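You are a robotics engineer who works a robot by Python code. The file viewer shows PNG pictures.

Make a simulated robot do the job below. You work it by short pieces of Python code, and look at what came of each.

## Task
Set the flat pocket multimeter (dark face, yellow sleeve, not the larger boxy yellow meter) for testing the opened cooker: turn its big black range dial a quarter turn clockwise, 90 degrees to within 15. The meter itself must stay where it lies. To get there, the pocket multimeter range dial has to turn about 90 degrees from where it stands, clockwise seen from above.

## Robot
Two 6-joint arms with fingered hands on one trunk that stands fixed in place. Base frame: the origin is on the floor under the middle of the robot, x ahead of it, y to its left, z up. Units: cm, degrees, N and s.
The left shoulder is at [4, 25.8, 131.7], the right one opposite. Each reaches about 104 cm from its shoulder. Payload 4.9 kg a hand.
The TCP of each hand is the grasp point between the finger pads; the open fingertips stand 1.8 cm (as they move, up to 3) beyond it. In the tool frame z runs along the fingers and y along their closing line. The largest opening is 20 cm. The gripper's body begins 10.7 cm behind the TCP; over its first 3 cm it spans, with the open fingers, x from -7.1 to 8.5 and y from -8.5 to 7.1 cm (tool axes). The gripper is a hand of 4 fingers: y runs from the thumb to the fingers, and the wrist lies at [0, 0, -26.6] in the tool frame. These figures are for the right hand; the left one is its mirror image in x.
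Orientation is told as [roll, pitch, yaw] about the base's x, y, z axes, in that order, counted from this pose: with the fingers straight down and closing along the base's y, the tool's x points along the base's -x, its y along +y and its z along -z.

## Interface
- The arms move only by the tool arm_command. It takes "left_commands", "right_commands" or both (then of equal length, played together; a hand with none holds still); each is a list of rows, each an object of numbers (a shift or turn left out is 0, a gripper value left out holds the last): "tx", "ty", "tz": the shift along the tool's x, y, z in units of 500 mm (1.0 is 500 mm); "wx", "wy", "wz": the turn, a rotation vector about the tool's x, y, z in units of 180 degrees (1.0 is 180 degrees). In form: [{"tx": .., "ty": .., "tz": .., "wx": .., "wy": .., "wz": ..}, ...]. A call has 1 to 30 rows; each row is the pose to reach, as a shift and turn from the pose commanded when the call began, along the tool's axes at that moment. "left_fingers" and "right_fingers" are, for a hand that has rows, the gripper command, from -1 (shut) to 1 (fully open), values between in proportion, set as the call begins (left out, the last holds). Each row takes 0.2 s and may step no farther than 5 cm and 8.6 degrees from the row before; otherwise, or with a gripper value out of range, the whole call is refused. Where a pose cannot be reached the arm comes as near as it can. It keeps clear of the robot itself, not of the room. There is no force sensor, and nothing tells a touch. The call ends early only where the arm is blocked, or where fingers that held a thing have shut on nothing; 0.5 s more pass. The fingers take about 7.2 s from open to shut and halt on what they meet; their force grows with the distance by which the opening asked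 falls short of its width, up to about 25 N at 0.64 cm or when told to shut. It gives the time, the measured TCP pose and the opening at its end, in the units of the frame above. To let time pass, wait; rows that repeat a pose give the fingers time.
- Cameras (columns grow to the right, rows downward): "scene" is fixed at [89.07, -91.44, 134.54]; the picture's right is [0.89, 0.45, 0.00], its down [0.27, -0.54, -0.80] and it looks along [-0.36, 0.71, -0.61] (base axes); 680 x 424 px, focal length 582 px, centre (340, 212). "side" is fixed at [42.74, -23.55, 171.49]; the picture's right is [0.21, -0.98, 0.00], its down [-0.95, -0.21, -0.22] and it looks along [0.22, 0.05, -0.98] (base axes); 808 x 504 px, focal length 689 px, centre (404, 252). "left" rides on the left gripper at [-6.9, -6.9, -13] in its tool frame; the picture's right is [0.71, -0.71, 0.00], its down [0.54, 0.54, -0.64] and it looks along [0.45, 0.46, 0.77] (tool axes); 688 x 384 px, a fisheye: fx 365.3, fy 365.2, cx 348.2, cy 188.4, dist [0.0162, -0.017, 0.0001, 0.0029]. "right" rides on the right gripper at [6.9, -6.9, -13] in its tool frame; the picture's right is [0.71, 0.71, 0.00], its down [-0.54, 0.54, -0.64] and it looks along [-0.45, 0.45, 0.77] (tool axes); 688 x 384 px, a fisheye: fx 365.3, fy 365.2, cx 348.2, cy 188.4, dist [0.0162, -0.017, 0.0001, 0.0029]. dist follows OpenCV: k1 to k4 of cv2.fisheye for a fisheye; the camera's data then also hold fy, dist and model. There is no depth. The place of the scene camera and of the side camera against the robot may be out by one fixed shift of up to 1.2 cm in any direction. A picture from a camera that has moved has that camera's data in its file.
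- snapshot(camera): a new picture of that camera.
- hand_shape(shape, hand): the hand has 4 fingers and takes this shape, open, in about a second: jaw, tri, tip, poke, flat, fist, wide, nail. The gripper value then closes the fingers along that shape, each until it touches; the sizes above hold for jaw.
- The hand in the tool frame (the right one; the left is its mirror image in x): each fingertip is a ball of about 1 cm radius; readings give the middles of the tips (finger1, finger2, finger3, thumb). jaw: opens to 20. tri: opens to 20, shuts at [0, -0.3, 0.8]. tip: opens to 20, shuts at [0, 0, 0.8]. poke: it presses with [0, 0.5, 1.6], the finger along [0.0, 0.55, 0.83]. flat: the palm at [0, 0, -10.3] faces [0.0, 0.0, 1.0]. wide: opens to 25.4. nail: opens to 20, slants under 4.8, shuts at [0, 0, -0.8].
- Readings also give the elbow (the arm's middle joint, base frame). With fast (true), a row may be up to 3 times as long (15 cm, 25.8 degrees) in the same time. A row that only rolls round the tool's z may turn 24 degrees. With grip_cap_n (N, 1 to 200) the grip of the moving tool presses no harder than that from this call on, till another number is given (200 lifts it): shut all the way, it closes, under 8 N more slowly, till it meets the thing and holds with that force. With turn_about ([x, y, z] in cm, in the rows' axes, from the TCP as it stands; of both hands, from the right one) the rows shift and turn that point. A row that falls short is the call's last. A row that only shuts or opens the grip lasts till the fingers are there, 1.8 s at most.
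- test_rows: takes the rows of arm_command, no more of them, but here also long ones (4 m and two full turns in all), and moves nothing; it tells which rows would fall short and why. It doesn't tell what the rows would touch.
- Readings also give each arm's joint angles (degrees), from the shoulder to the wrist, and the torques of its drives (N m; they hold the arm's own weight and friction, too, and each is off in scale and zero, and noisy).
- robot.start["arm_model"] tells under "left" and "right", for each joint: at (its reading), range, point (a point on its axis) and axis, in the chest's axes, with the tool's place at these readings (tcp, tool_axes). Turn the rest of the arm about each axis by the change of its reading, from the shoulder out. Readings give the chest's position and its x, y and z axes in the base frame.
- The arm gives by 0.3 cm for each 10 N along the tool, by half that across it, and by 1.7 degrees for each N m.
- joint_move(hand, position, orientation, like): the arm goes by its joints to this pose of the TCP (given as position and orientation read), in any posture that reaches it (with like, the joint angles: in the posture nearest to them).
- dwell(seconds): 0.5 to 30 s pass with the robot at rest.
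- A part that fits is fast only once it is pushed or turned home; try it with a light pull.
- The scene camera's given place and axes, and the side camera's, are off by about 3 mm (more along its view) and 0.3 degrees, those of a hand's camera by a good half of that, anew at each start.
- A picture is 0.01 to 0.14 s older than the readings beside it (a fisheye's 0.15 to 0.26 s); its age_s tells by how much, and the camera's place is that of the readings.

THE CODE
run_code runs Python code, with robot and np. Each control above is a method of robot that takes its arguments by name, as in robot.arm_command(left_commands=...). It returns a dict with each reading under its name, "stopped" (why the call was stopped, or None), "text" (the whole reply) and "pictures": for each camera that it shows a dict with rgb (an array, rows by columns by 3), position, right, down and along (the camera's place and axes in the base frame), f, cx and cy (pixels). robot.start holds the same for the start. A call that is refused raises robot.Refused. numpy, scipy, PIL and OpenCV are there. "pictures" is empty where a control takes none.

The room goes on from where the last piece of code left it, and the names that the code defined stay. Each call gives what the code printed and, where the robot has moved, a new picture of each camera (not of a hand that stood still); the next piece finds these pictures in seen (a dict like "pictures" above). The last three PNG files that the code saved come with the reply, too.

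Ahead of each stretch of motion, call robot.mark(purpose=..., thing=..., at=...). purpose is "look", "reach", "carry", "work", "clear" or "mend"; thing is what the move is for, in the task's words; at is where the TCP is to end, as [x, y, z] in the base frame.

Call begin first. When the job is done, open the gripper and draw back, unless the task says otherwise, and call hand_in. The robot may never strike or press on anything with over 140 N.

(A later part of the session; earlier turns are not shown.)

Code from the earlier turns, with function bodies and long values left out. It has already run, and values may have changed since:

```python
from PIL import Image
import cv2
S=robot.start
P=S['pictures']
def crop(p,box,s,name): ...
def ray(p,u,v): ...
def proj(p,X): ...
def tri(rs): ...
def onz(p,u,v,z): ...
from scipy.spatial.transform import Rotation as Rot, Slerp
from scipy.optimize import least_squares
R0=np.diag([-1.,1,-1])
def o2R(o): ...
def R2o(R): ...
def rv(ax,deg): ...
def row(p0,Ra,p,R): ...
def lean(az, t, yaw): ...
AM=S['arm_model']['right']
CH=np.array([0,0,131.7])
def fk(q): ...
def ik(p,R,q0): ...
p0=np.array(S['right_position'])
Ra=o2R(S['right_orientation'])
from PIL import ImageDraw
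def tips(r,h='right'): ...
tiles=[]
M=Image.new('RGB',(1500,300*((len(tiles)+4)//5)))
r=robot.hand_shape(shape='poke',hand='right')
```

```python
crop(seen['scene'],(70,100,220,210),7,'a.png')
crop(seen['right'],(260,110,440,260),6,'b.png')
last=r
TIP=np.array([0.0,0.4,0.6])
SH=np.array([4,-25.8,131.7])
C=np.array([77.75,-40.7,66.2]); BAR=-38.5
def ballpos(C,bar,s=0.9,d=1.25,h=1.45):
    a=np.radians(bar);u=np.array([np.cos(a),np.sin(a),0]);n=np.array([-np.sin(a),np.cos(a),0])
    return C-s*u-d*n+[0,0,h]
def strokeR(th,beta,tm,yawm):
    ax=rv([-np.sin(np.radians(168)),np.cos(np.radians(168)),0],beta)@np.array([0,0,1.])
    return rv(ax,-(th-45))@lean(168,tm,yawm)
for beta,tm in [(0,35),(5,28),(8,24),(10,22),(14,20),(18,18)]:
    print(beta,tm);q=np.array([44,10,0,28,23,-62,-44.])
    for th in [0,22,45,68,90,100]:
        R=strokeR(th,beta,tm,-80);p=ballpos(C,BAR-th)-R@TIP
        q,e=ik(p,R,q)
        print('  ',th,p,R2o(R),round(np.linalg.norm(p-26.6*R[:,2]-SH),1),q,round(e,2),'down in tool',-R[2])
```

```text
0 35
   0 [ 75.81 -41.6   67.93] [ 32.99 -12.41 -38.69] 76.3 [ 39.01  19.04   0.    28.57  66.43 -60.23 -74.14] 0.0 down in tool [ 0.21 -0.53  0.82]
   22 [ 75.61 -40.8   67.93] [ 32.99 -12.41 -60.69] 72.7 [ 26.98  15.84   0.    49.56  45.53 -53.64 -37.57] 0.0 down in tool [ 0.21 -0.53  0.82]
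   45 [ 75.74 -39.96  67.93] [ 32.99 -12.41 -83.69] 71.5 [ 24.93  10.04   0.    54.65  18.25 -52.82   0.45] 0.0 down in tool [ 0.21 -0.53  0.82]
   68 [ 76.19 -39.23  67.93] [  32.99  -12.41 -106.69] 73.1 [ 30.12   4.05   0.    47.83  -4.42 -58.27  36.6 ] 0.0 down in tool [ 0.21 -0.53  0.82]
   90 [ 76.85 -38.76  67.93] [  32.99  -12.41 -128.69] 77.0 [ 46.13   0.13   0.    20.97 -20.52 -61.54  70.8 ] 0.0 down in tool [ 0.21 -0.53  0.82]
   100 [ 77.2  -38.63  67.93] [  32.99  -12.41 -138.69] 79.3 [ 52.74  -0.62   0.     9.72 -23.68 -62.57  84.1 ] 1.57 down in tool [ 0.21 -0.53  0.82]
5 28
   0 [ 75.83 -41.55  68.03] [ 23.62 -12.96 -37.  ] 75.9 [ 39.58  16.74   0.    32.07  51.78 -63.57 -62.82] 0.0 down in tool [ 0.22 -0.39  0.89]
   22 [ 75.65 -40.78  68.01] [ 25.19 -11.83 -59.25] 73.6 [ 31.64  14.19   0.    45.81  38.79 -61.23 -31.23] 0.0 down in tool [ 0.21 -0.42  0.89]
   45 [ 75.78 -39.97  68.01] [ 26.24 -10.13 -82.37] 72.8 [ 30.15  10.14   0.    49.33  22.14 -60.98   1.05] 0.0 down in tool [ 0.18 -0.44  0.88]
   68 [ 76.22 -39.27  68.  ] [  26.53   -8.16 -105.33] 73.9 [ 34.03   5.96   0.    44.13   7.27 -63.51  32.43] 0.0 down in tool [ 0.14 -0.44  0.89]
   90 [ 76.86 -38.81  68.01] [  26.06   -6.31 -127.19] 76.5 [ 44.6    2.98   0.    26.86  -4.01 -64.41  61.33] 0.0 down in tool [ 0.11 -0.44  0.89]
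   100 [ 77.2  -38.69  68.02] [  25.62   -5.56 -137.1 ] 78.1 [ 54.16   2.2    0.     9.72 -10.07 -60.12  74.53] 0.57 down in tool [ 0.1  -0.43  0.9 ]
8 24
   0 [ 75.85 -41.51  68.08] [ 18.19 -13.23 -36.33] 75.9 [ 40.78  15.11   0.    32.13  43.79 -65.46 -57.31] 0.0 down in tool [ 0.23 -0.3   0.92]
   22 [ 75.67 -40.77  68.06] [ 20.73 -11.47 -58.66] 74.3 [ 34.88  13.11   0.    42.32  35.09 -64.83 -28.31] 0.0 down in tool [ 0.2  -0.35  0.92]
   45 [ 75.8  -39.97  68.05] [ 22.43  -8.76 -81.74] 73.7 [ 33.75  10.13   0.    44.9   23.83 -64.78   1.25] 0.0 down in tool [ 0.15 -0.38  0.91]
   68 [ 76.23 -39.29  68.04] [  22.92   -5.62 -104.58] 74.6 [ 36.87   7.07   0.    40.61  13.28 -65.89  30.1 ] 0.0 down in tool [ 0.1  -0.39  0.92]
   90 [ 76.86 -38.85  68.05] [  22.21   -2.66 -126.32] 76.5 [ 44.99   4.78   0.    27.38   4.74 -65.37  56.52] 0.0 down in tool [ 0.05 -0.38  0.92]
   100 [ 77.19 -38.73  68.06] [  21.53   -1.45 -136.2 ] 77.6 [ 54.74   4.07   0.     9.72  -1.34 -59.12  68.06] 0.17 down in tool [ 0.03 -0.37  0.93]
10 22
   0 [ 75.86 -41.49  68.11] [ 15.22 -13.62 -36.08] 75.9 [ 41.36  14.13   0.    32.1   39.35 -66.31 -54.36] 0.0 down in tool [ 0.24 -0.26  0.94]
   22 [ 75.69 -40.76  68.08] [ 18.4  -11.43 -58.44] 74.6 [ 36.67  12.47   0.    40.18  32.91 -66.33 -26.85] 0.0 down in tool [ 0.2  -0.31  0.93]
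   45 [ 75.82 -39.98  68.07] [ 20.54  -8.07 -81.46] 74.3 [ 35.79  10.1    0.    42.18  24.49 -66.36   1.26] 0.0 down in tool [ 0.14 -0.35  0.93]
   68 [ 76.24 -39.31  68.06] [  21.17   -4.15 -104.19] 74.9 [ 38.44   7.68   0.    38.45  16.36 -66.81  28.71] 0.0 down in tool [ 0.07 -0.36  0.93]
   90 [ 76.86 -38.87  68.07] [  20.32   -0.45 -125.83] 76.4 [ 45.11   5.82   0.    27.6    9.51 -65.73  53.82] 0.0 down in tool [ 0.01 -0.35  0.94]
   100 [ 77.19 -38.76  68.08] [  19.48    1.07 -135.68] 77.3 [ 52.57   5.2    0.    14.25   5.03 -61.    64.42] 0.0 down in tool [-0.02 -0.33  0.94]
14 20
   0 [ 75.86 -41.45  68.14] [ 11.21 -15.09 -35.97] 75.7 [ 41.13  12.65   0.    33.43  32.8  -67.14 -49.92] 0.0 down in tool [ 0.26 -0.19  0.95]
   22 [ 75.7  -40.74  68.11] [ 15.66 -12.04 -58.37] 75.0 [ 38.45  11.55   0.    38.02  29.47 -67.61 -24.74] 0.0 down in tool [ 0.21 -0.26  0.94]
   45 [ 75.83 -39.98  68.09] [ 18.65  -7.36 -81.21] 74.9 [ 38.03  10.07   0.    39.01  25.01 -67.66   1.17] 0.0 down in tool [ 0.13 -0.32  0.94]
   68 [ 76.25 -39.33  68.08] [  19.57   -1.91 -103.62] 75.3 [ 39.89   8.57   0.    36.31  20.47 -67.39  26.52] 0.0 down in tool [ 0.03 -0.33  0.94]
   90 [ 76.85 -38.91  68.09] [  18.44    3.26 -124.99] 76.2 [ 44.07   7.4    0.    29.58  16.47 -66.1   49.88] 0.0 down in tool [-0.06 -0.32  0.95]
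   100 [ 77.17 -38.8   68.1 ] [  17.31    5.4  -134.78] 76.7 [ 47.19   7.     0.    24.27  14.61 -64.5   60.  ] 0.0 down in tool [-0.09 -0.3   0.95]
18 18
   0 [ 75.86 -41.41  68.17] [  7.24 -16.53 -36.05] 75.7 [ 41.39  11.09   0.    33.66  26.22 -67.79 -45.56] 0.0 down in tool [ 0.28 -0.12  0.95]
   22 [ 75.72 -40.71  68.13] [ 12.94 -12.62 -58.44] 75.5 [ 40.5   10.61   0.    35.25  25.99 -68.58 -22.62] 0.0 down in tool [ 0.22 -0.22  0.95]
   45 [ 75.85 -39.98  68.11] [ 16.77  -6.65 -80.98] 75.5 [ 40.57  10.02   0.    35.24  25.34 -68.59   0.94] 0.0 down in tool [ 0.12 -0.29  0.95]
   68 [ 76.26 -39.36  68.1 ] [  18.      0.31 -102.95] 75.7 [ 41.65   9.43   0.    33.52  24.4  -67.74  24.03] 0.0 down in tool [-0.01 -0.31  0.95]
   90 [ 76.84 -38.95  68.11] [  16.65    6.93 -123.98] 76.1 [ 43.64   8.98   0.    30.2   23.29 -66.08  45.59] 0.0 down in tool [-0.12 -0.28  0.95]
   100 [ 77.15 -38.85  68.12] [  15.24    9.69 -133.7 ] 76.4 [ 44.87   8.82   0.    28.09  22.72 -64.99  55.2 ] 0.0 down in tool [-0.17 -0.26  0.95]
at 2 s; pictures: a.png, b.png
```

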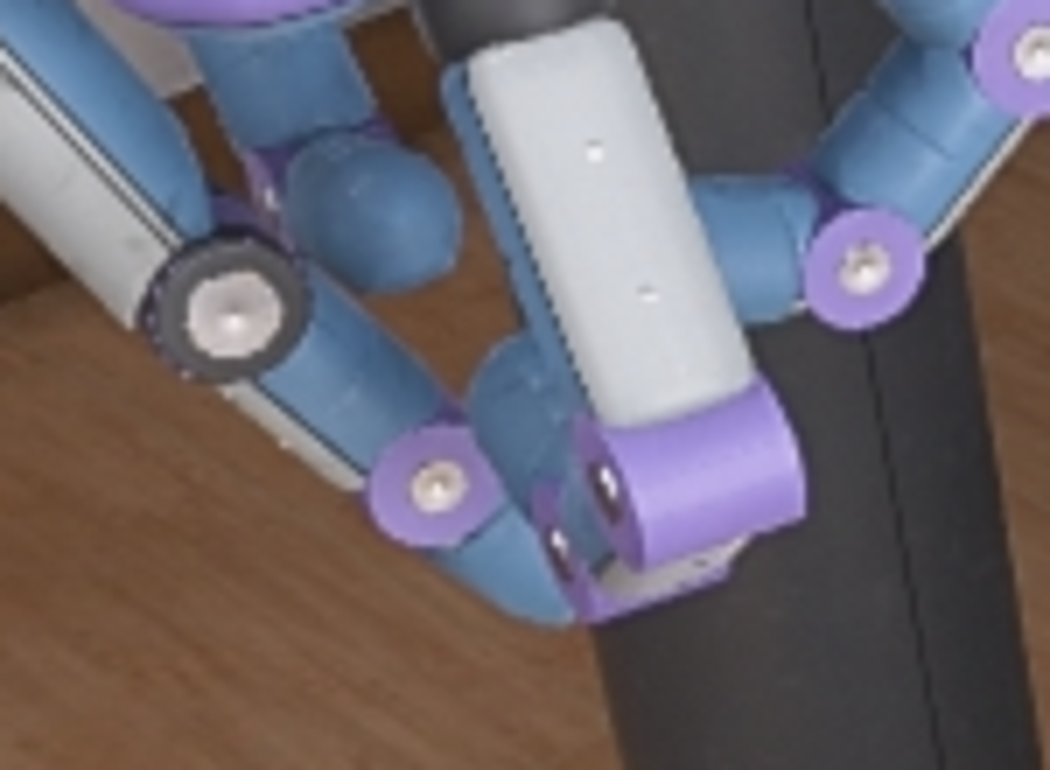

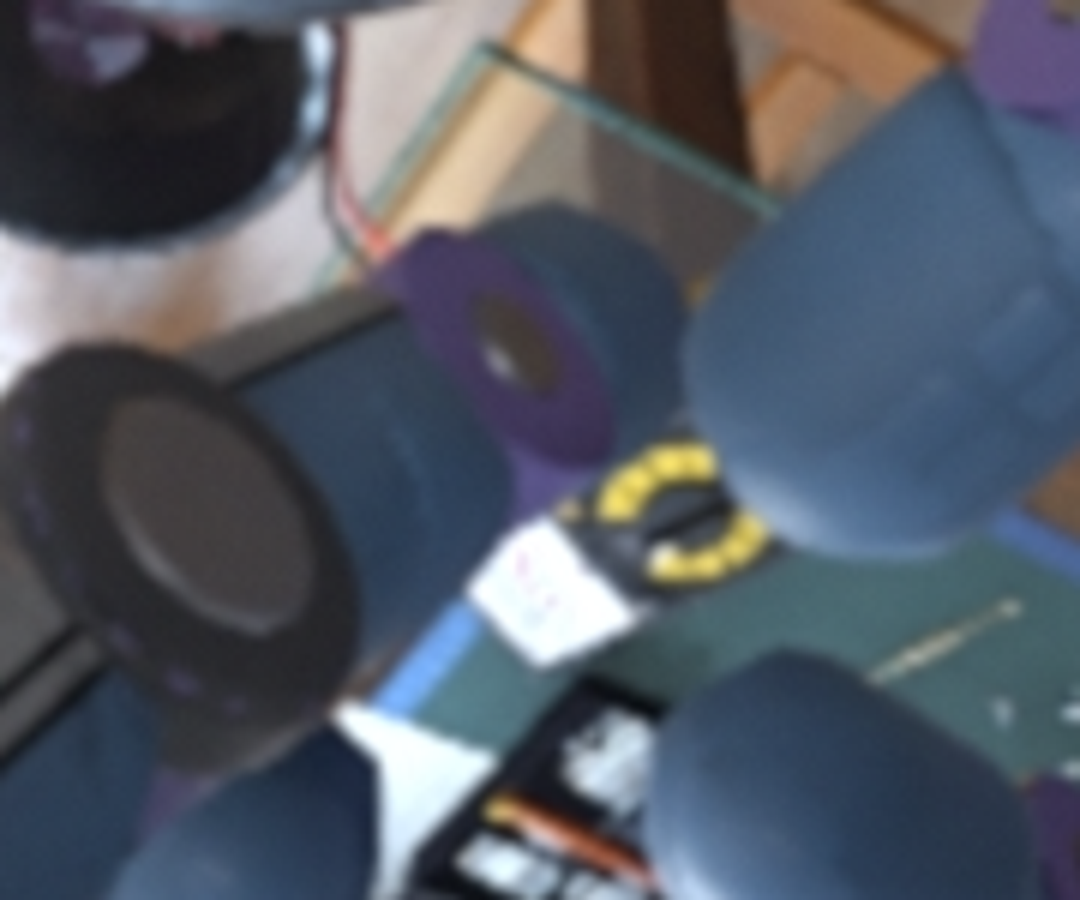

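```python
cmd={'p':np.array(last['right_position']),'R':o2R(last['right_orientation'])}
log=[]
def go(poses,test=False):
    global last
    rows=[row(cmd['p'],cmd['R'],p,R) for p,R in poses]
    t=robot.test_rows(right_commands=rows)
    if test or 'every row is in reach' not in t['text']:
        print(t['text']);return
    r=robot.arm_command(right_commands=rows);last=r;log.append(r)
    cmd['p'],cmd['R']=np.array(poses[-1][0]),poses[-1][1]
    print('stopped',r['stopped'],'t',r['time'],'cmd',cmd['p'],R2o(cmd['R']))
    for k in ['right_position','right_orientation','right_fingertips','right_joint angles','right_joint torques']: print(k,r[k])
    return r
def ease(n): 
    t=np.arange(1,n+1)/n; return t*t*(3-2*t)
R1=strokeR(0,10,23,-80);p1=ballpos(C,BAR)-R1@TIP+[0,0,5.5]
pa=cmd['p'];pm=p1+[-4,-2,14]
sl=Slerp([0,1],Rot.from_matrix([cmd['R'],R1]))
poses=[((1-s)**2*pa+2*s*(1-s)*pm+s*s*p1,sl(s).as_matrix()) for s in ease(17)]
print(max(np.linalg.norm(a[0]-b[0]) for a,b in zip(poses,poses[1:])))
robot.mark(purpose="reach",thing="pocket multimeter range dial",at=[float(x) for x in p1])
r=go(poses)
```

```text
3.9180247643116948
stopped None t 5.3 cmd [ 75.85 -41.5   73.6 ] [ 16.18 -13.98 -36.18]
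right_position [76.03, -41.48, 73.7]
right_orientation [16.3, -14.0, -36.3]
right_fingertips [[3.38, 0.04, -3.76], [-0.04, 3.37, -3.82], [-3.43, 0.05, -3.94], [0.02, -0.05, 0.81]]
right_joint angles [36.4, 15.8, 0.0, 48.1, 44.4, -78.3, -46.5]
right_joint torques [24.51, 10.35, -4.36, 8.3, -0.18, 0.38, 0.13]
at 5 s; pictures: scene, right, side
```

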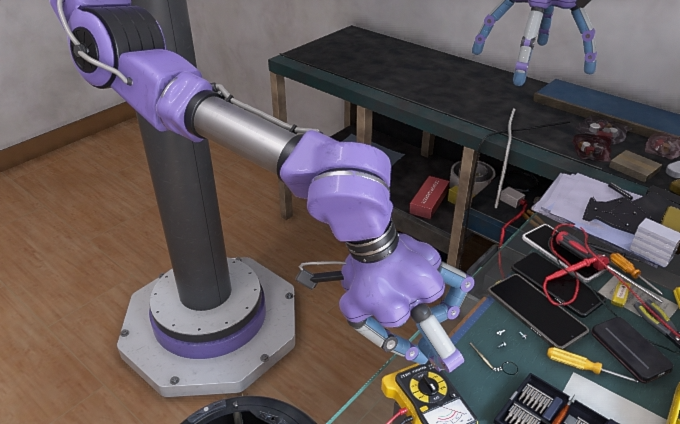

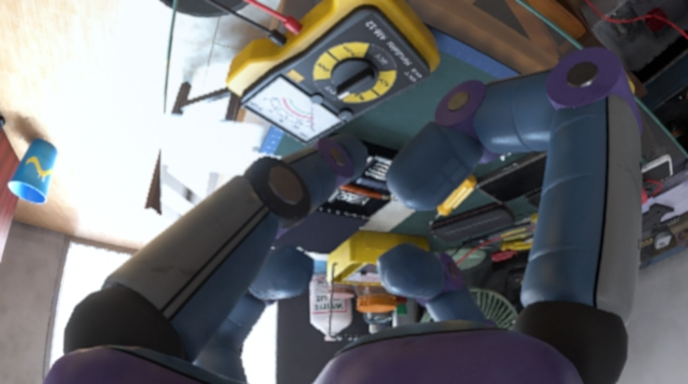

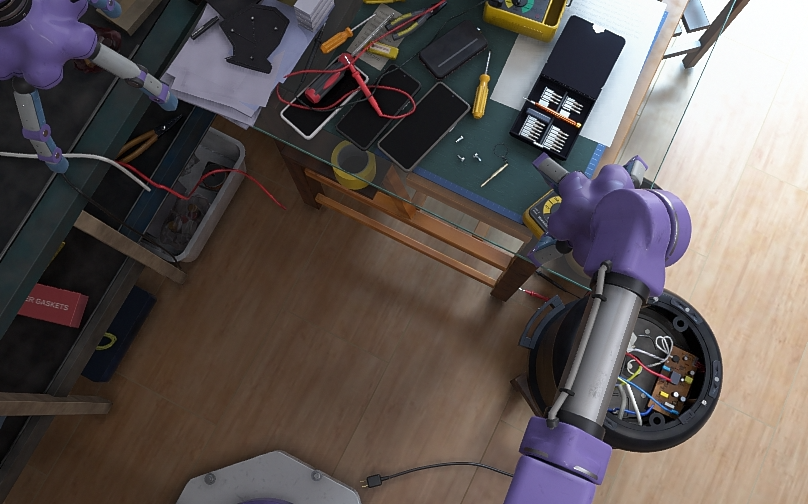

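```python
def snap(cam,n=4):
    rs=[robot.snapshot(camera=cam) for _ in range(n)]
    p=dict(rs[-1]['pictures'][cam]);p['rgb']=np.mean([x['pictures'][cam]['rgb'] for x in rs],axis=0).round().astype(np.uint8)
    return p,rs[-1]
H1,rr=snap('right');SC1,_=snap('scene')
print(rr['text']);print({k:v for k,v in H1.items() if k!='rgb'})
def cropg(p,box,s,name,g=0.7):
    a=(255*(p['rgb']/255.)**g).astype(np.uint8)
    im=Image.fromarray(a).crop(box); im=im.resize((im.width*s,im.height*s),Image.BICUBIC)
    if name: im.save(name)
    return im
cropg(H1,(300,30,410,120),10,'a.png');cropg(H1,(220,0,450,210),5,'b.png');cropg(SC1,(370,330,480,424),10,'c.png')
```

```text
taken
{'position': array([ 62.46, -44.48,  82.31]), 'right': array([-0.19,  0.98,  0.02]), 'down': array([0.47, 0.07, 0.88]), 'along': array([ 0.86,  0.18, -0.48]), 'f': 365.3, 'cx': 348.2, 'cy': 188.4, 'fy': 365.2, 'dist': array([ 0.02, -0.02,  0.  ,  0.  ]), 'model': 'fisheye', 'age_s': 0.192}
at 5 s; pictures: a.png, b.png, c.png
```

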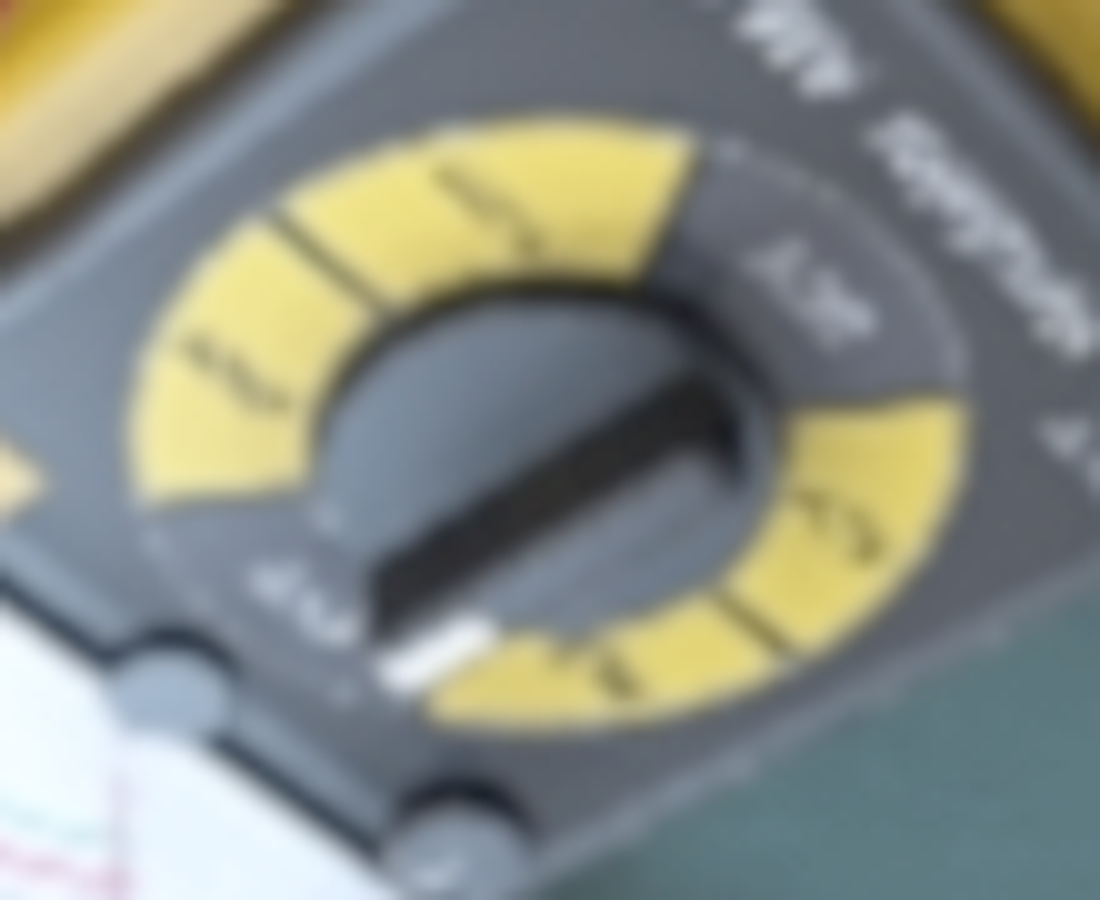

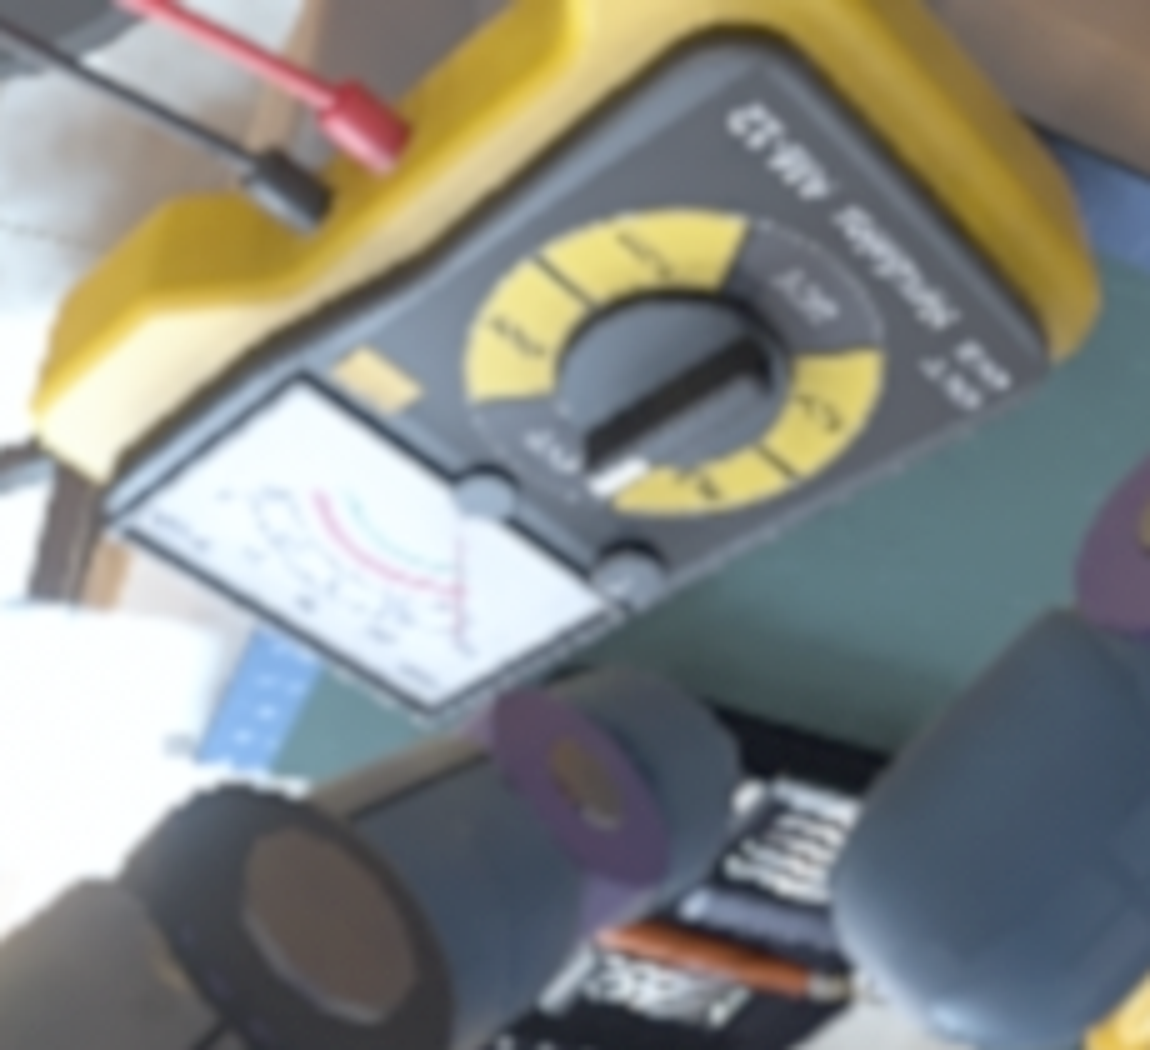

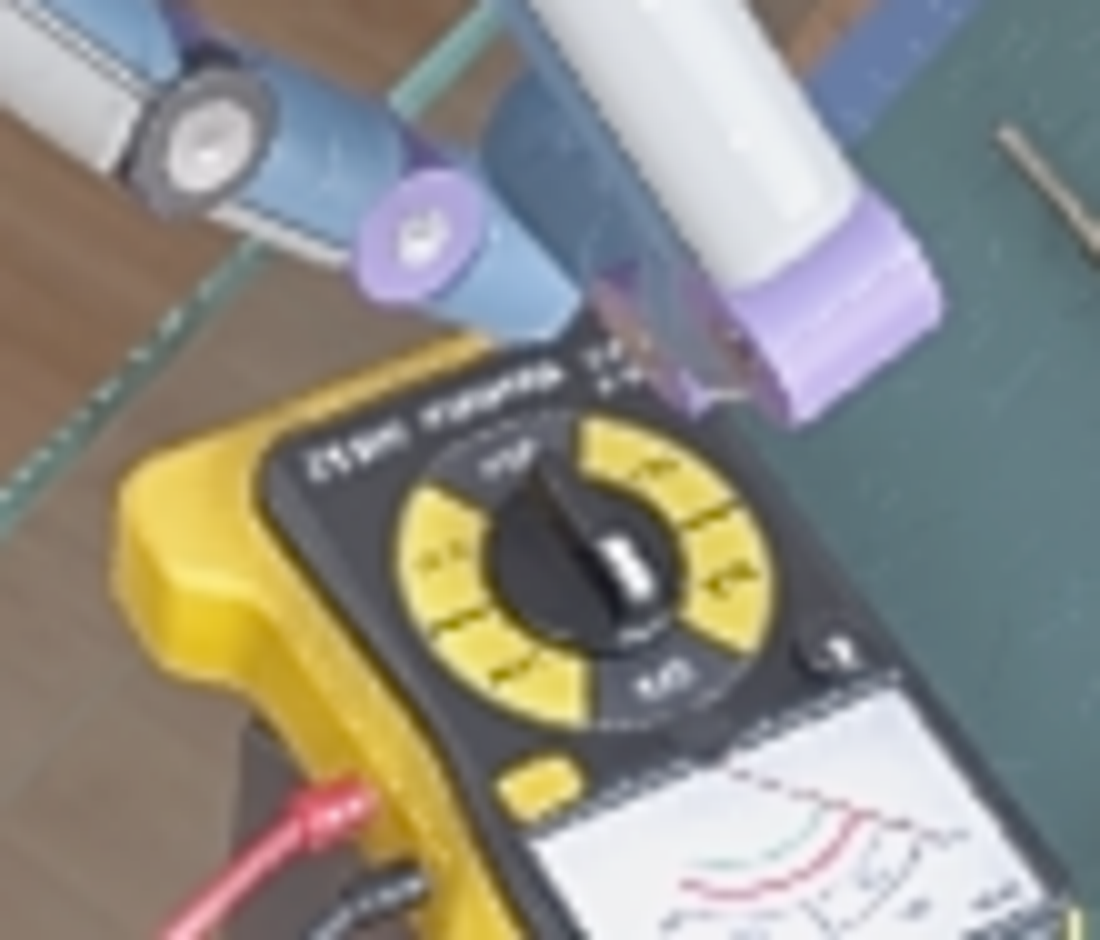

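```python
angs=np.array([-30,-90,-150,150,90,30.])
oH=np.array([(143,505),(270,207),(697,135),(968,400),(795,660),(422,715)])/10+[300,30]
oS=np.array([(588,725),(435,638),(422,485),(586,416),(737,505),(752,655)])/10+[370,330]
oD=np.array([(527,437),(480,548),(357,573),(270,472),(315,360),(437,337)])/8+[510,155]
def ring(c,a,r,an=angs): 
    t=np.radians(a+an);return np.array(c)+r*np.c_[np.cos(t),np.sin(t),0*t]
def res(p,X,o): return (np.array([proj(p,x) for x in X])-o).ravel()
s=least_squares(lambda x:np.r_[res(P['scene'],ring(x[:3],x[3],x[4]),oS+[x[5],0]),res(P['side'],ring(x[:3],x[3],x[4]),oD)],[77.7,-41,66,-38,2.6,0])
print('fixed',s.x,np.abs(s.fun).max());FX=s.x.copy();Rr=s.x[4]
for rr_ in [Rr-0.03,Rr,Rr+0.03]:
    s=least_squares(lambda x:res(H1,ring(x[:3],x[3],rr_),oH),[77.7,-41,66,-38]);print(rr_,s.x,np.abs(s.fun).max())
uH=proj(H1,s.x[:3])
# start view
o0=np.array([(398,450),(572,360),(637,443),(465,528)])/8+[310,140]
print('two hand views',*tri([ray(H1,*uH),ray(P['right'],*o0.mean(0))]))
# thumb pins in hand cam & scene
pm_=np.array(last['right_position']);Rm=o2R(last['right_orientation'])
print('cam from reading',pm_+Rm@[6.9,-6.9,-13],H1['position'], 'start',Ra.T@(P['right']['position']-p0))
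camT=Ra.T@(P['right']['position']-p0)
camR=Ra.T@np.c_[P['right']['right'],P['right']['down'],P['right']['along']]
def toolpose(H):
    R=np.c_[H['right'],H['down'],H['along']]@camR.T;return H['position']-R@camT,R
pt,Rt=toolpose(H1);print('tool now',pt,R2o(Rt))
def onx(p,uv,x,pt=pt,Rt=Rt):
    o,d=ray(p,*uv);o=Rt.T@(o-pt);d=Rt.T@d;return o+d*(x-o[0])/d[0]
for w in [1.0,1.1,1.2,1.3]:
    print(w,'DIP',onx(H1,np.array((584,783))/5+[220,0],w),onx(SC1,np.array((422,236))/10+[370,330],-w),'PIP',onx(H1,np.array((330,922))/5+[220,0],w+.1),onx(SC1,np.array((208,146))/10+[370,330],-w-.1))
```

```text
fixed [ 77.83 -41.29  65.97 -38.58   2.54   1.02] 0.6669990096412448
2.5135968359711187 [ 77.42 -40.81  66.14 -38.48] 0.9947468971270723
2.5435968359711185 [ 77.6  -40.76  65.94 -38.48] 0.9947469011437988
2.5735968359711183 [ 77.78 -40.72  65.75 -38.48] 0.9947468578588996
two hand views [ 77.92 -40.68  65.59] [np.float64(0.0012721448289116156), np.float64(0.0012721448289339725)]
cam from reading [ 62.5  -44.28  82.26] [ 62.46 -44.48  82.31] start [  6.86  -7.03 -13.01]
tool now [ 76.02 -41.55  73.76] [ 16.23 -14.02 -36.26]
1.0 DIP [ 1.   -1.75 -1.81] [-1.   -1.83 -1.06] PIP [ 1.1  -3.71 -5.21] [-1.1  -3.95 -4.63]
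1.1 DIP [ 1.1  -1.84 -2.  ] [-1.1  -1.86 -1.16] PIP [ 1.2  -3.77 -5.35] [-1.2  -3.97 -4.73]
1.2 DIP [ 1.2  -1.93 -2.19] [-1.2  -1.89 -1.27] PIP [ 1.3  -3.82 -5.48] [-1.3  -4.   -4.83]
1.3 DIP [ 1.3  -2.02 -2.38] [-1.3  -1.92 -1.38] PIP [ 1.4  -3.88 -5.62] [-1.4  -4.03 -4.93]
at 5 s; pictures: none, as the robot has not moved
```

```python
def projN(p,X):
    d=X-np.array(p['position']);c=np.stack([d@p['right'],d@p['down'],d@p['along']],-1)
    if p.get('model')=='fisheye':
        r=np.hypot(c[...,0],c[...,1]);th=np.arctan2(r,c[...,2]);k=p['dist']
        td=th*(1+k[0]*th**2+k[1]*th**4+k[2]*th**6+k[3]*th**8)
        return np.stack([p['cx']+p['f']*td*c[...,0]/r,p['cy']+p['fy']*td*c[...,1]/r],-1)
    return np.stack([p['cx']+p['f']*c[...,0]/c[...,2],p['cy']+p['f']*c[...,1]/c[...,2]],-1)
def rect(p,c,a,half=7,ppc=40,g=0.7):
    n=int(2*half*ppc);t=(np.arange(n)+.5)/ppc-half
    a=np.radians(a);u=np.array([np.cos(a),np.sin(a),0]);nn=np.array([-np.sin(a),np.cos(a),0])
    X=np.array(c)-t[:,None,None]*u-t[None,:,None]*nn
    uv=(projN(p,X)-0.5).astype(np.float32)
    return cv2.remap((255*(p['rgb']/255.)**g).astype(np.uint8),uv[...,0],uv[...,1],cv2.INTER_CUBIC)
cH=np.array([77.6,-40.76,65.94])
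A=rect(H1,cH,-38.5);B=rect(P['side'],FX[:3],-38.5);Cc=rect(P['scene'],FX[:3]-0.15*P['scene']['right'],-38.5)
Image.fromarray(np.hstack([A,B,Cc])).save('a.png')
t=(np.arange(560)+.5)/40-7;yy,xx=np.meshgrid(t,t,indexing='ij');rad=np.hypot(xx,yy)
mask=(((rad>1.95)&(rad<2.8))|((np.abs(xx)<2.6)&(yy>2)&(yy<3.6))).astype(np.uint8)
g=lambda x:cv2.cvtColor(x,cv2.COLOR_RGB2GRAY).astype(np.float32)
for nm,I in [('side',B),('scene',Cc)]:
    cc,W=cv2.findTransformECC(g(I),cv2.GaussianBlur(g(A),(0,0),2),np.eye(2,3,dtype=np.float32),cv2.MOTION_AFFINE,(3,200,1e-6),mask,5)
    print(nm,cc,np.round(W*100,1))
# bar edges
def loc(X,c=cH,a=-38.5):
    a=np.radians(a);d=X-c;return np.array([d[0]*np.cos(a)+d[1]*np.sin(a),-d[0]*np.sin(a)+d[1]*np.cos(a),d[2]])
for nm,uv,hs in [('white front',(393,682),[.9,1,1.1,1.2]),('white back',(490,628),[.9,1,1.1,1.2]),('top front R',(370,645),[1,1.1]),('top back R',(700,445),[1,1.1]),('top back L',(740,492),[1,1.1]),('base front R',(372,570),[.3,.4,.5]),('base back R',(700,365),[.3,.4,.5]),('disc top near',(550,305),[.2,.3,.4]),('disc base near',(550,275),[0])]:
    print(nm,[loc(onz(H1,*(np.array(uv)/10+[300,30]),cH[2]+h)) for h in hs])
M=Image.new('RGB',(1600,960));M.paste(cropg(P['right'],(70,0,170,120),8,None),(0,0));M.paste(cropg(P['right'],(520,0,620,120),8,None),(800,0));M.save('b.png')
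```

```text
side 0.9159826514172463 [[  98.9    0.3  407.2]
 [   0.3   99.5 -273.2]]
scene 0.9348951066382457 [[  99.2   -0.9  460.4]
 [   1.   100.5 -668. ]]
white front [array([1.49, 0.24, 0.9 ]), array([1.42, 0.15, 1.  ]), array([1.35, 0.07, 1.1 ]), array([ 1.28, -0.01,  1.2 ])]
white back [array([0.73, 0.26, 0.9 ]), array([0.66, 0.18, 1.  ]), array([0.6, 0.1, 1.1]), array([0.53, 0.02, 1.2 ])]
top front R [array([ 1.3 , -0.19,  1.  ]), array([ 1.23, -0.27,  1.1 ])]
top back R [array([-1.23, -0.2 ,  1.  ]), array([-1.29, -0.28,  1.1 ])]
top back L [array([-1.18,  0.26,  1.  ]), array([-1.23,  0.17,  1.1 ])]
base front R [array([ 1.33, -0.14,  0.3 ]), array([ 1.26, -0.21,  0.4 ]), array([ 1.2 , -0.29,  0.5 ])]
base back R [array([-1.26, -0.16,  0.3 ]), array([-1.31, -0.24,  0.4 ]), array([-1.36, -0.31,  0.5 ])]
disc top near [array([-0.85, -1.03,  0.2 ]), array([-0.9, -1.1,  0.3]), array([-0.95, -1.17,  0.4 ])]
disc base near [array([-0.89, -1.07,  0.  ])]
at 5 s; pictures: a.png, b.png
```

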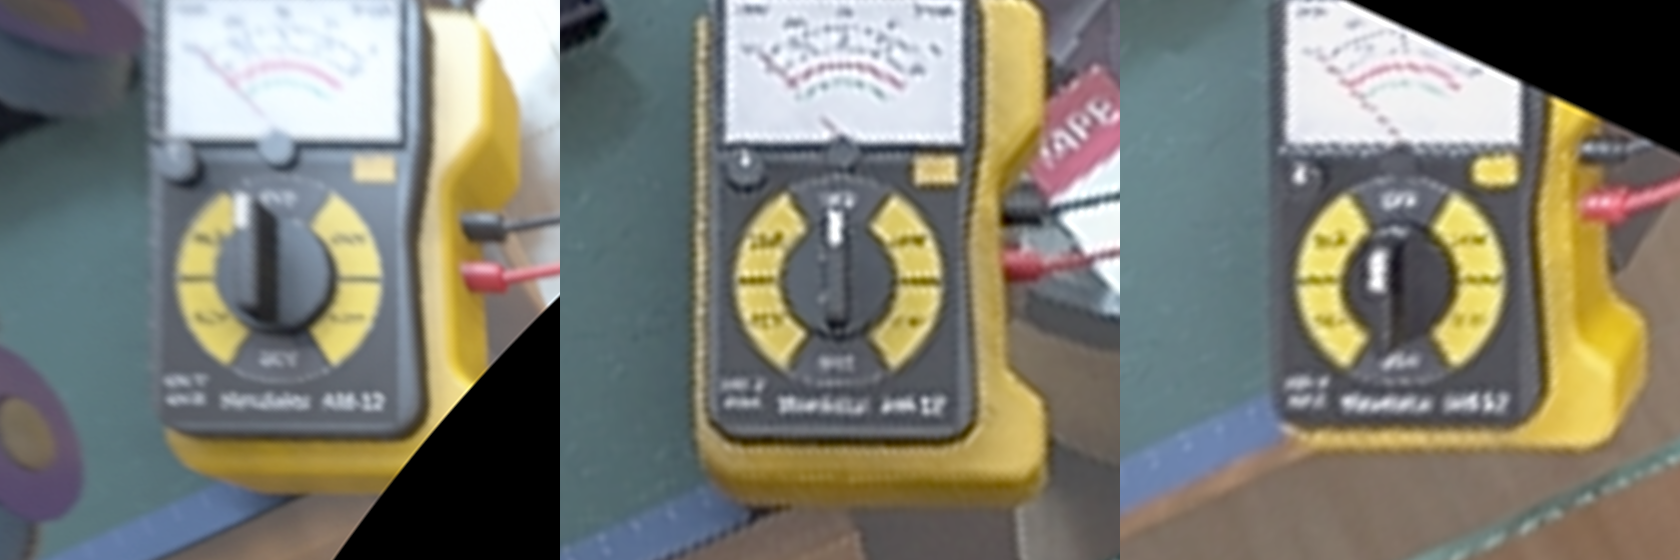

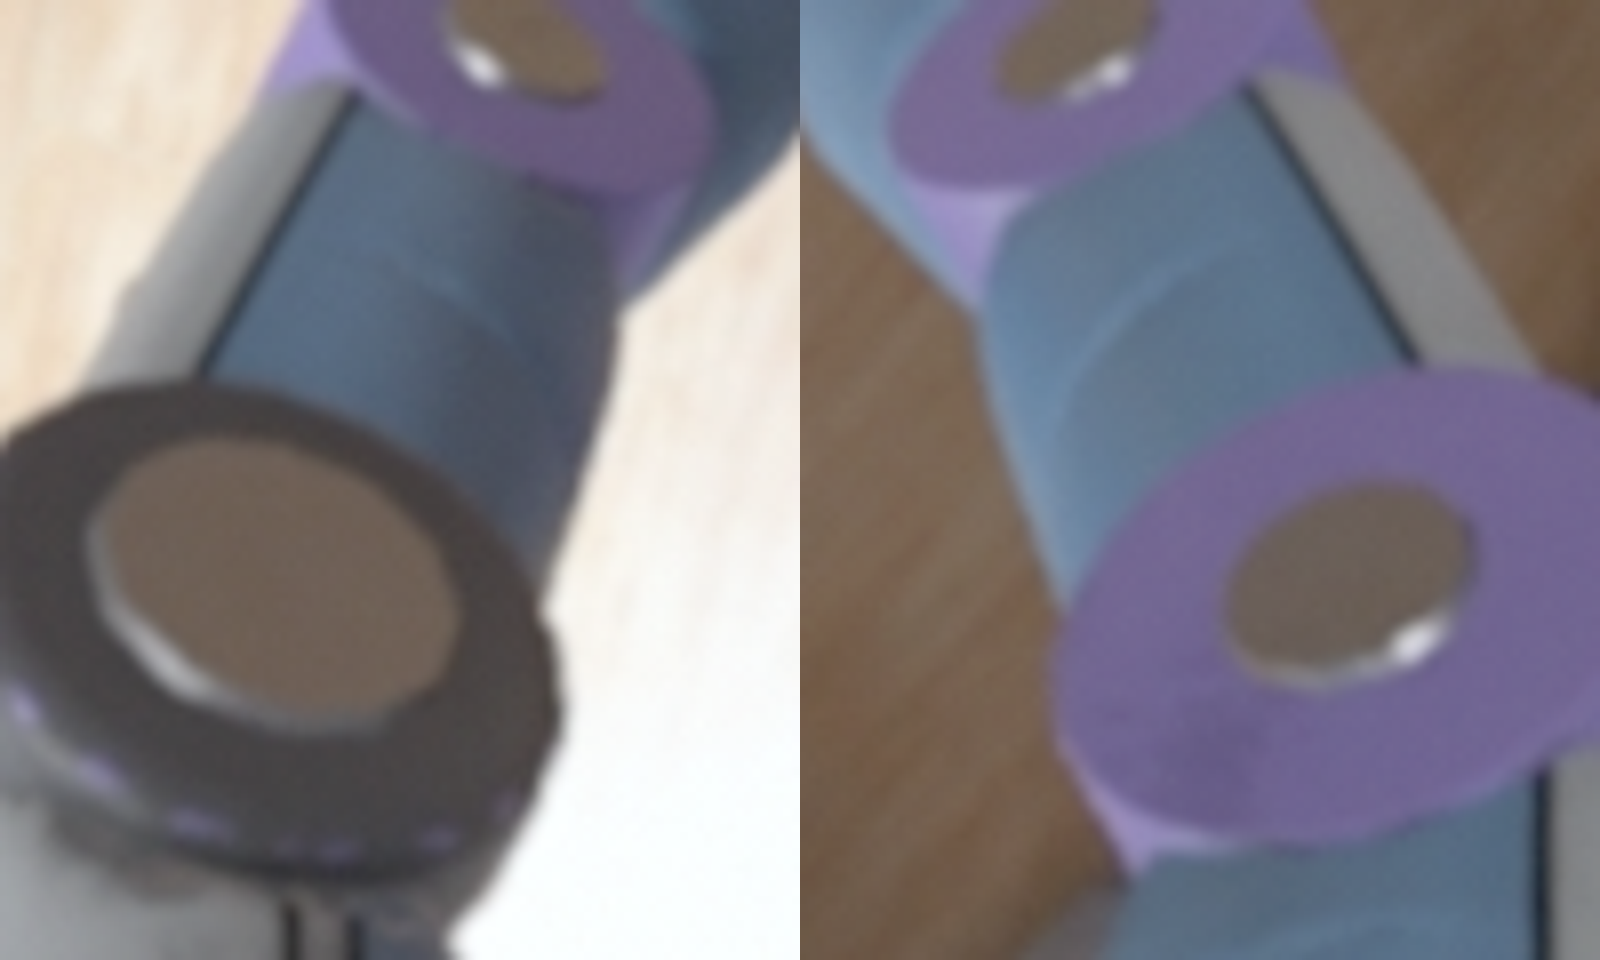

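```python
def shifted(p,d): 
    q=dict(p);q['position']=np.array(p['position'])+d;return q
def hfix(H,k=0.19): return shifted(H,k*np.array(H['right']))
Hs=hfix(P['right'],0.21)
for uv in [(135.6,5),(554.7,5.2)]:
    o,d=ray(Hs,*uv);o=Ra.T@(o-p0);d=Ra.T@d
    print([o+d*(z-o[2])/d[2] for z in (-1.6,-1.8,-2.0,-2.2)])
H1f=hfix(H1)
uS=proj(P['scene'],FX[:3])-[FX[5],0]
for w in [1.0,1.1,1.2]:
    D=onx(H1f,np.array((584,783))/5+[220,0],w)
    Dw=pt+Rt@(D*[-1,1,1]);o,d=ray(SC1,*(np.array((422,236))/10+[370,330]))
    sh=(Dw-o)-d*((Dw-o)@d)
    print(w,D,np.linalg.norm(D[1:]-[-0.05,0.81]),sh,*tri([ray(H1f,*uH),ray(shifted(SC1,sh),*uS)]))
```

```text
[array([  0.86, -10.76,  -1.6 ]), array([  0.97, -10.69,  -1.8 ]), array([  1.08, -10.62,  -2.  ]), array([  1.19, -10.55,  -2.2 ])]
[array([10.7 , -0.86, -1.6 ]), array([10.64, -0.96, -1.8 ]), array([10.57, -1.07, -2.  ]), array([10.51, -1.17, -2.2 ])]
1.0 [ 1.   -1.5  -1.55] 2.7720053585039057 [-0.05  0.4   0.33] [ 77.59 -40.6   65.88] [np.float64(0.0382666957766822), np.float64(0.038266695776665964)]
1.1 [ 1.1  -1.59 -1.74] 2.982209581914724 [-0.13  0.39  0.34] [ 77.53 -40.62  65.93] [np.float64(0.054391670630506074), np.float64(0.054391670630503465)]
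1.2 [ 1.2  -1.68 -1.94] 3.1925689547596994 [-0.2   0.38  0.35] [ 77.47 -40.65  65.99] [np.float64(0.07051664548435438), np.float64(0.07051664548433871)]
at 5 s; pictures: none, as the robot has not moved
```

```python
C=np.array([77.63,-40.6,65.86]);TIP=np.array([0,-0.05,0.8])
OFF=pt-cmd['p'];print(OFF)
p2=ballpos(C,BAR,0.75,1.35,1.75)-R1@TIP-OFF
pa=cmd['p'].copy()
robot.mark(purpose="reach",thing="pocket multimeter range dial",at=[float(x) for x in p2+OFF])
r=go([(pa+(p2-pa)*s,R1) for s in ease(7)])
def look(n=4):
    H,_=snap('right',n);SC,_=snap('scene',n)
    pt,Rt=toolpose(H);b=pt+Rt@TIP
    print('tool',pt,R2o(Rt),'off',pt-cmd['p'],'ball in meter frame',loc(b,C))
    Hf=hfix(H);im=cropg(H,(280,95,420,215),8,None);d=ImageDraw.Draw(im)
    for X in ring(C,BAR,2.55):
        u=(proj(Hf,X)-[280,95])*8;d.ellipse([u[0]-4,u[1]-4,u[0]+4,u[1]+4],outline='red')
    u=(proj(Hf,b)-[280,95])*8;rr=365/np.linalg.norm(b-Hf['position'])*8;d.ellipse([u[0]-rr,u[1]-rr,u[0]+rr,u[1]+rr],outline='lime')
    im.save('a.png')
    im=cropg(SC,(370,330,480,424),10,None);d=ImageDraw.Draw(im)
    for u in (oS-[370,330])*10: d.ellipse([u[0]-4,u[1]-4,u[0]+4,u[1]+4],outline='red')
    im.save('b.png')
    return H,SC
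H2,SC2=look()
```

```text
[ 0.17 -0.05  0.16]
stopped None t 7.2 cmd [ 75.78 -41.16  68.21] [ 16.18 -13.98 -36.18]
right_position [75.9, -41.15, 68.31]
right_orientation [16.2, -14.1, -36.2]
right_fingertips [[3.38, 0.04, -3.76], [-0.04, 3.37, -3.82], [-3.43, 0.05, -3.94], [0.02, -0.05, 0.81]]
right_joint angles [40.0, 14.2, 0.0, 34.5, 40.3, -66.5, -54.2]
right_joint torques [25.14, 9.57, -4.09, 8.45, -0.13, 0.21, 0.1]
tool [ 75.91 -41.01  68.24] [ 16.12 -14.05 -36.28] off [0.13 0.16 0.03] ball in meter frame [-0.91 -1.21  1.62]
at 7 s; pictures: scene, right, side, a.png, b.png
```

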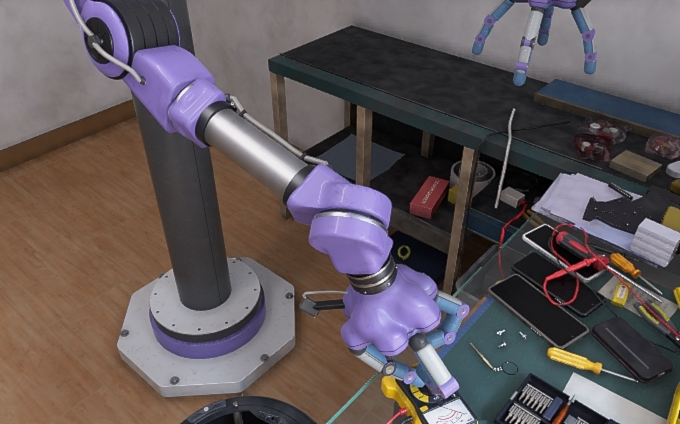

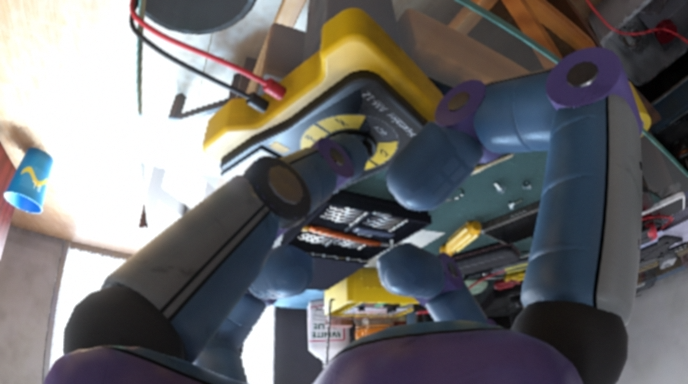

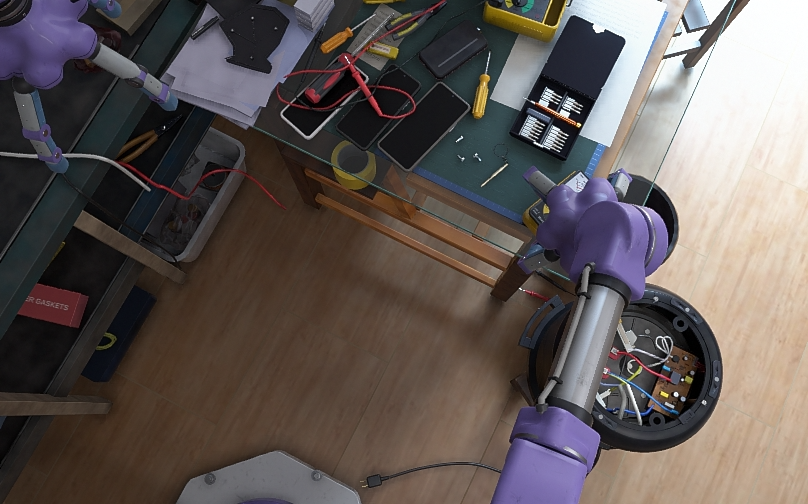

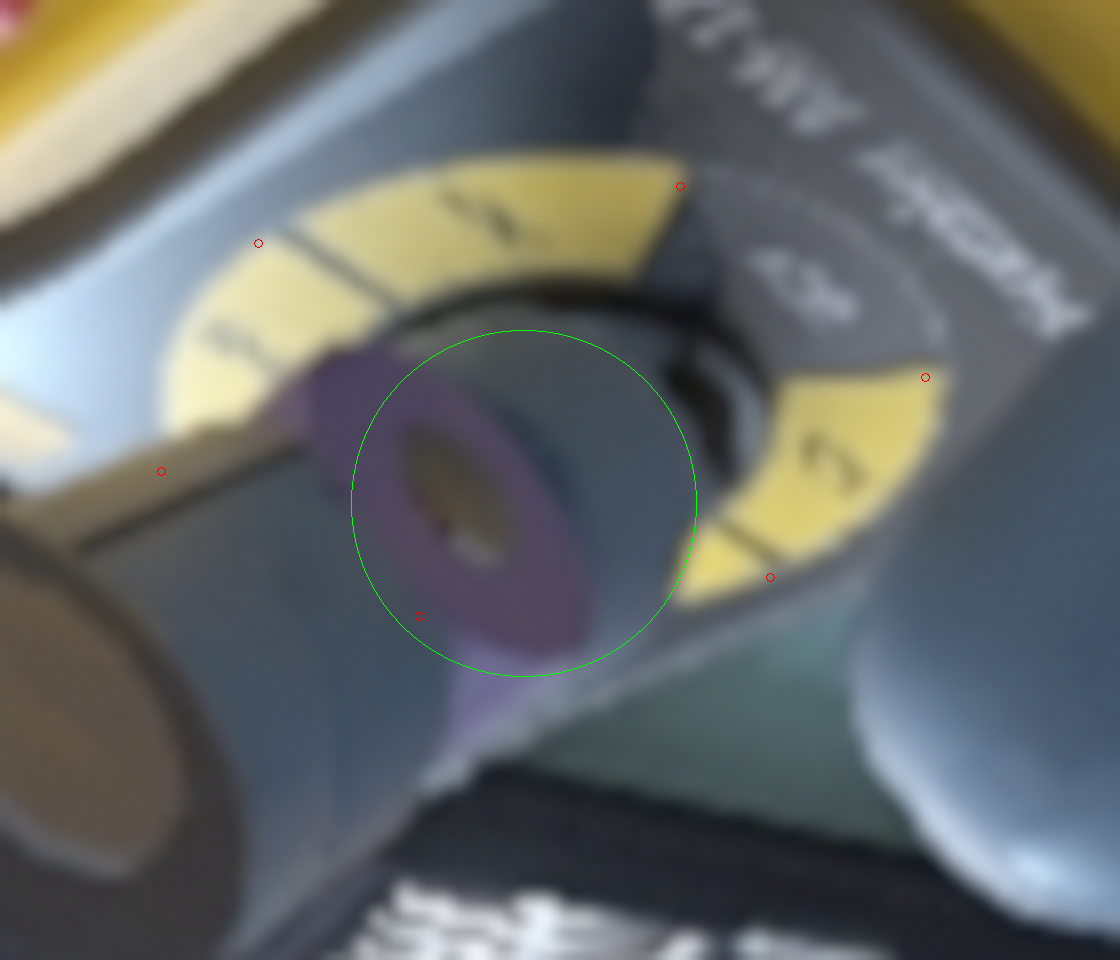

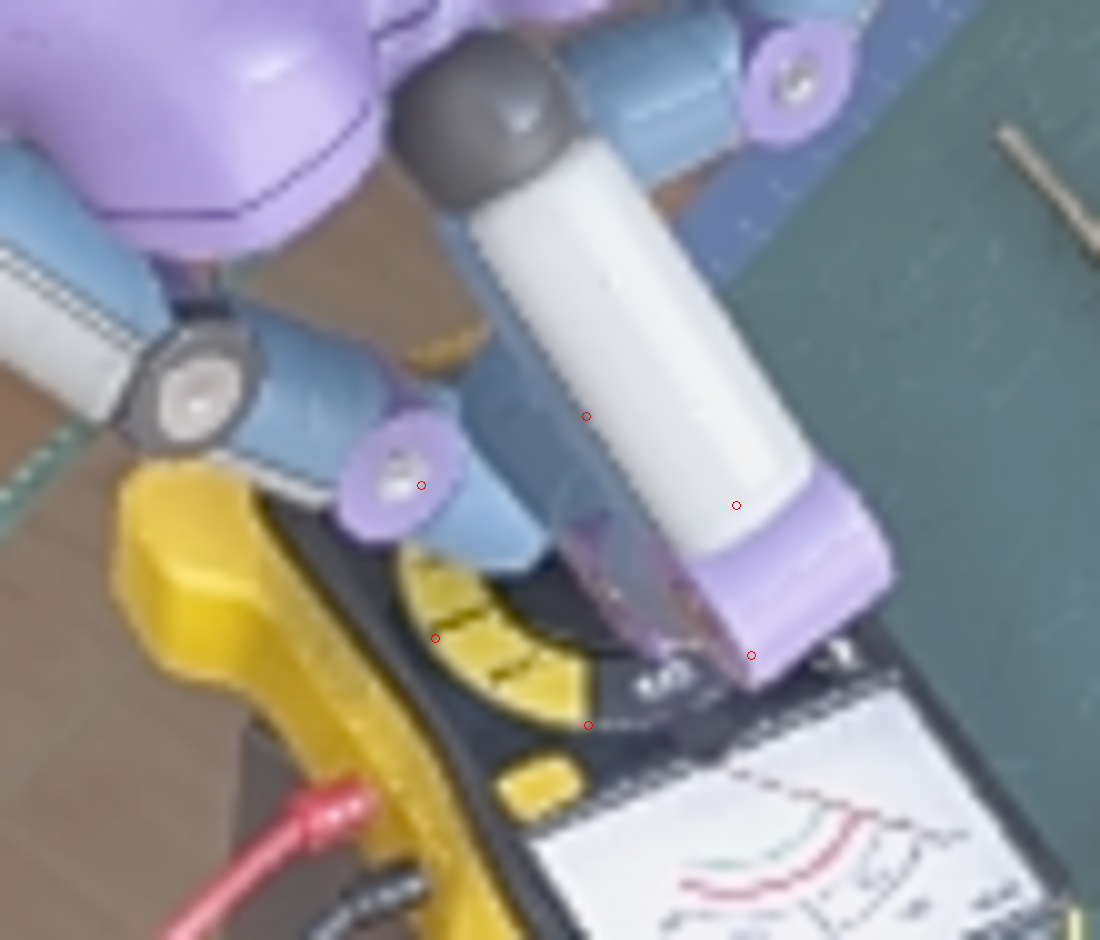

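```python
OFF=np.array([0.13,0.02,0.11])
def spose(th,h=1.1,s=0.77,d=1.22):
    R=strokeR(th,10,23,-80);return ballpos(C,BAR-th,s,d,h)-R@TIP-OFF,R
pa=cmd['p'].copy();pb=spose(0,d=1.27)[0]
poses=[(pa+(pb-pa)*s,R1) for s in (0.35,0.75,1.0)]+[spose(th) for th in (2,6,11,16,21,26,31,35)]
robot.mark(purpose="work",thing="pocket multimeter range dial",at=[float(x) for x in spose(88)[0]+OFF])
r=go(poses)
H3,SC3=look()
```

```text
stopped None t 9.8 cmd [ 75.85 -40.18  67.6 ] [ 20.73  -9.98 -71.63]
right_position [76.03, -39.98, 67.87]
right_orientation [21.2, -10.0, -71.6]
right_fingertips [[3.38, 0.04, -3.76], [-0.04, 3.37, -3.82], [-3.43, 0.05, -3.94], [-0.03, 0.11, 0.8]]
right_joint angles [35.3, 11.0, 0.0, 42.1, 27.9, -64.4, -11.6]
right_joint torques [21.38, 7.95, -3.81, 6.58, -0.48, 0.03, 0.04]
tool [ 75.97 -40.    67.94] [ 20.94  -9.99 -71.65] off [0.13 0.18 0.33] ball in meter frame [-1.43 -0.43  1.32]
at 10 s; pictures: scene, right, side, a.png, b.png
```

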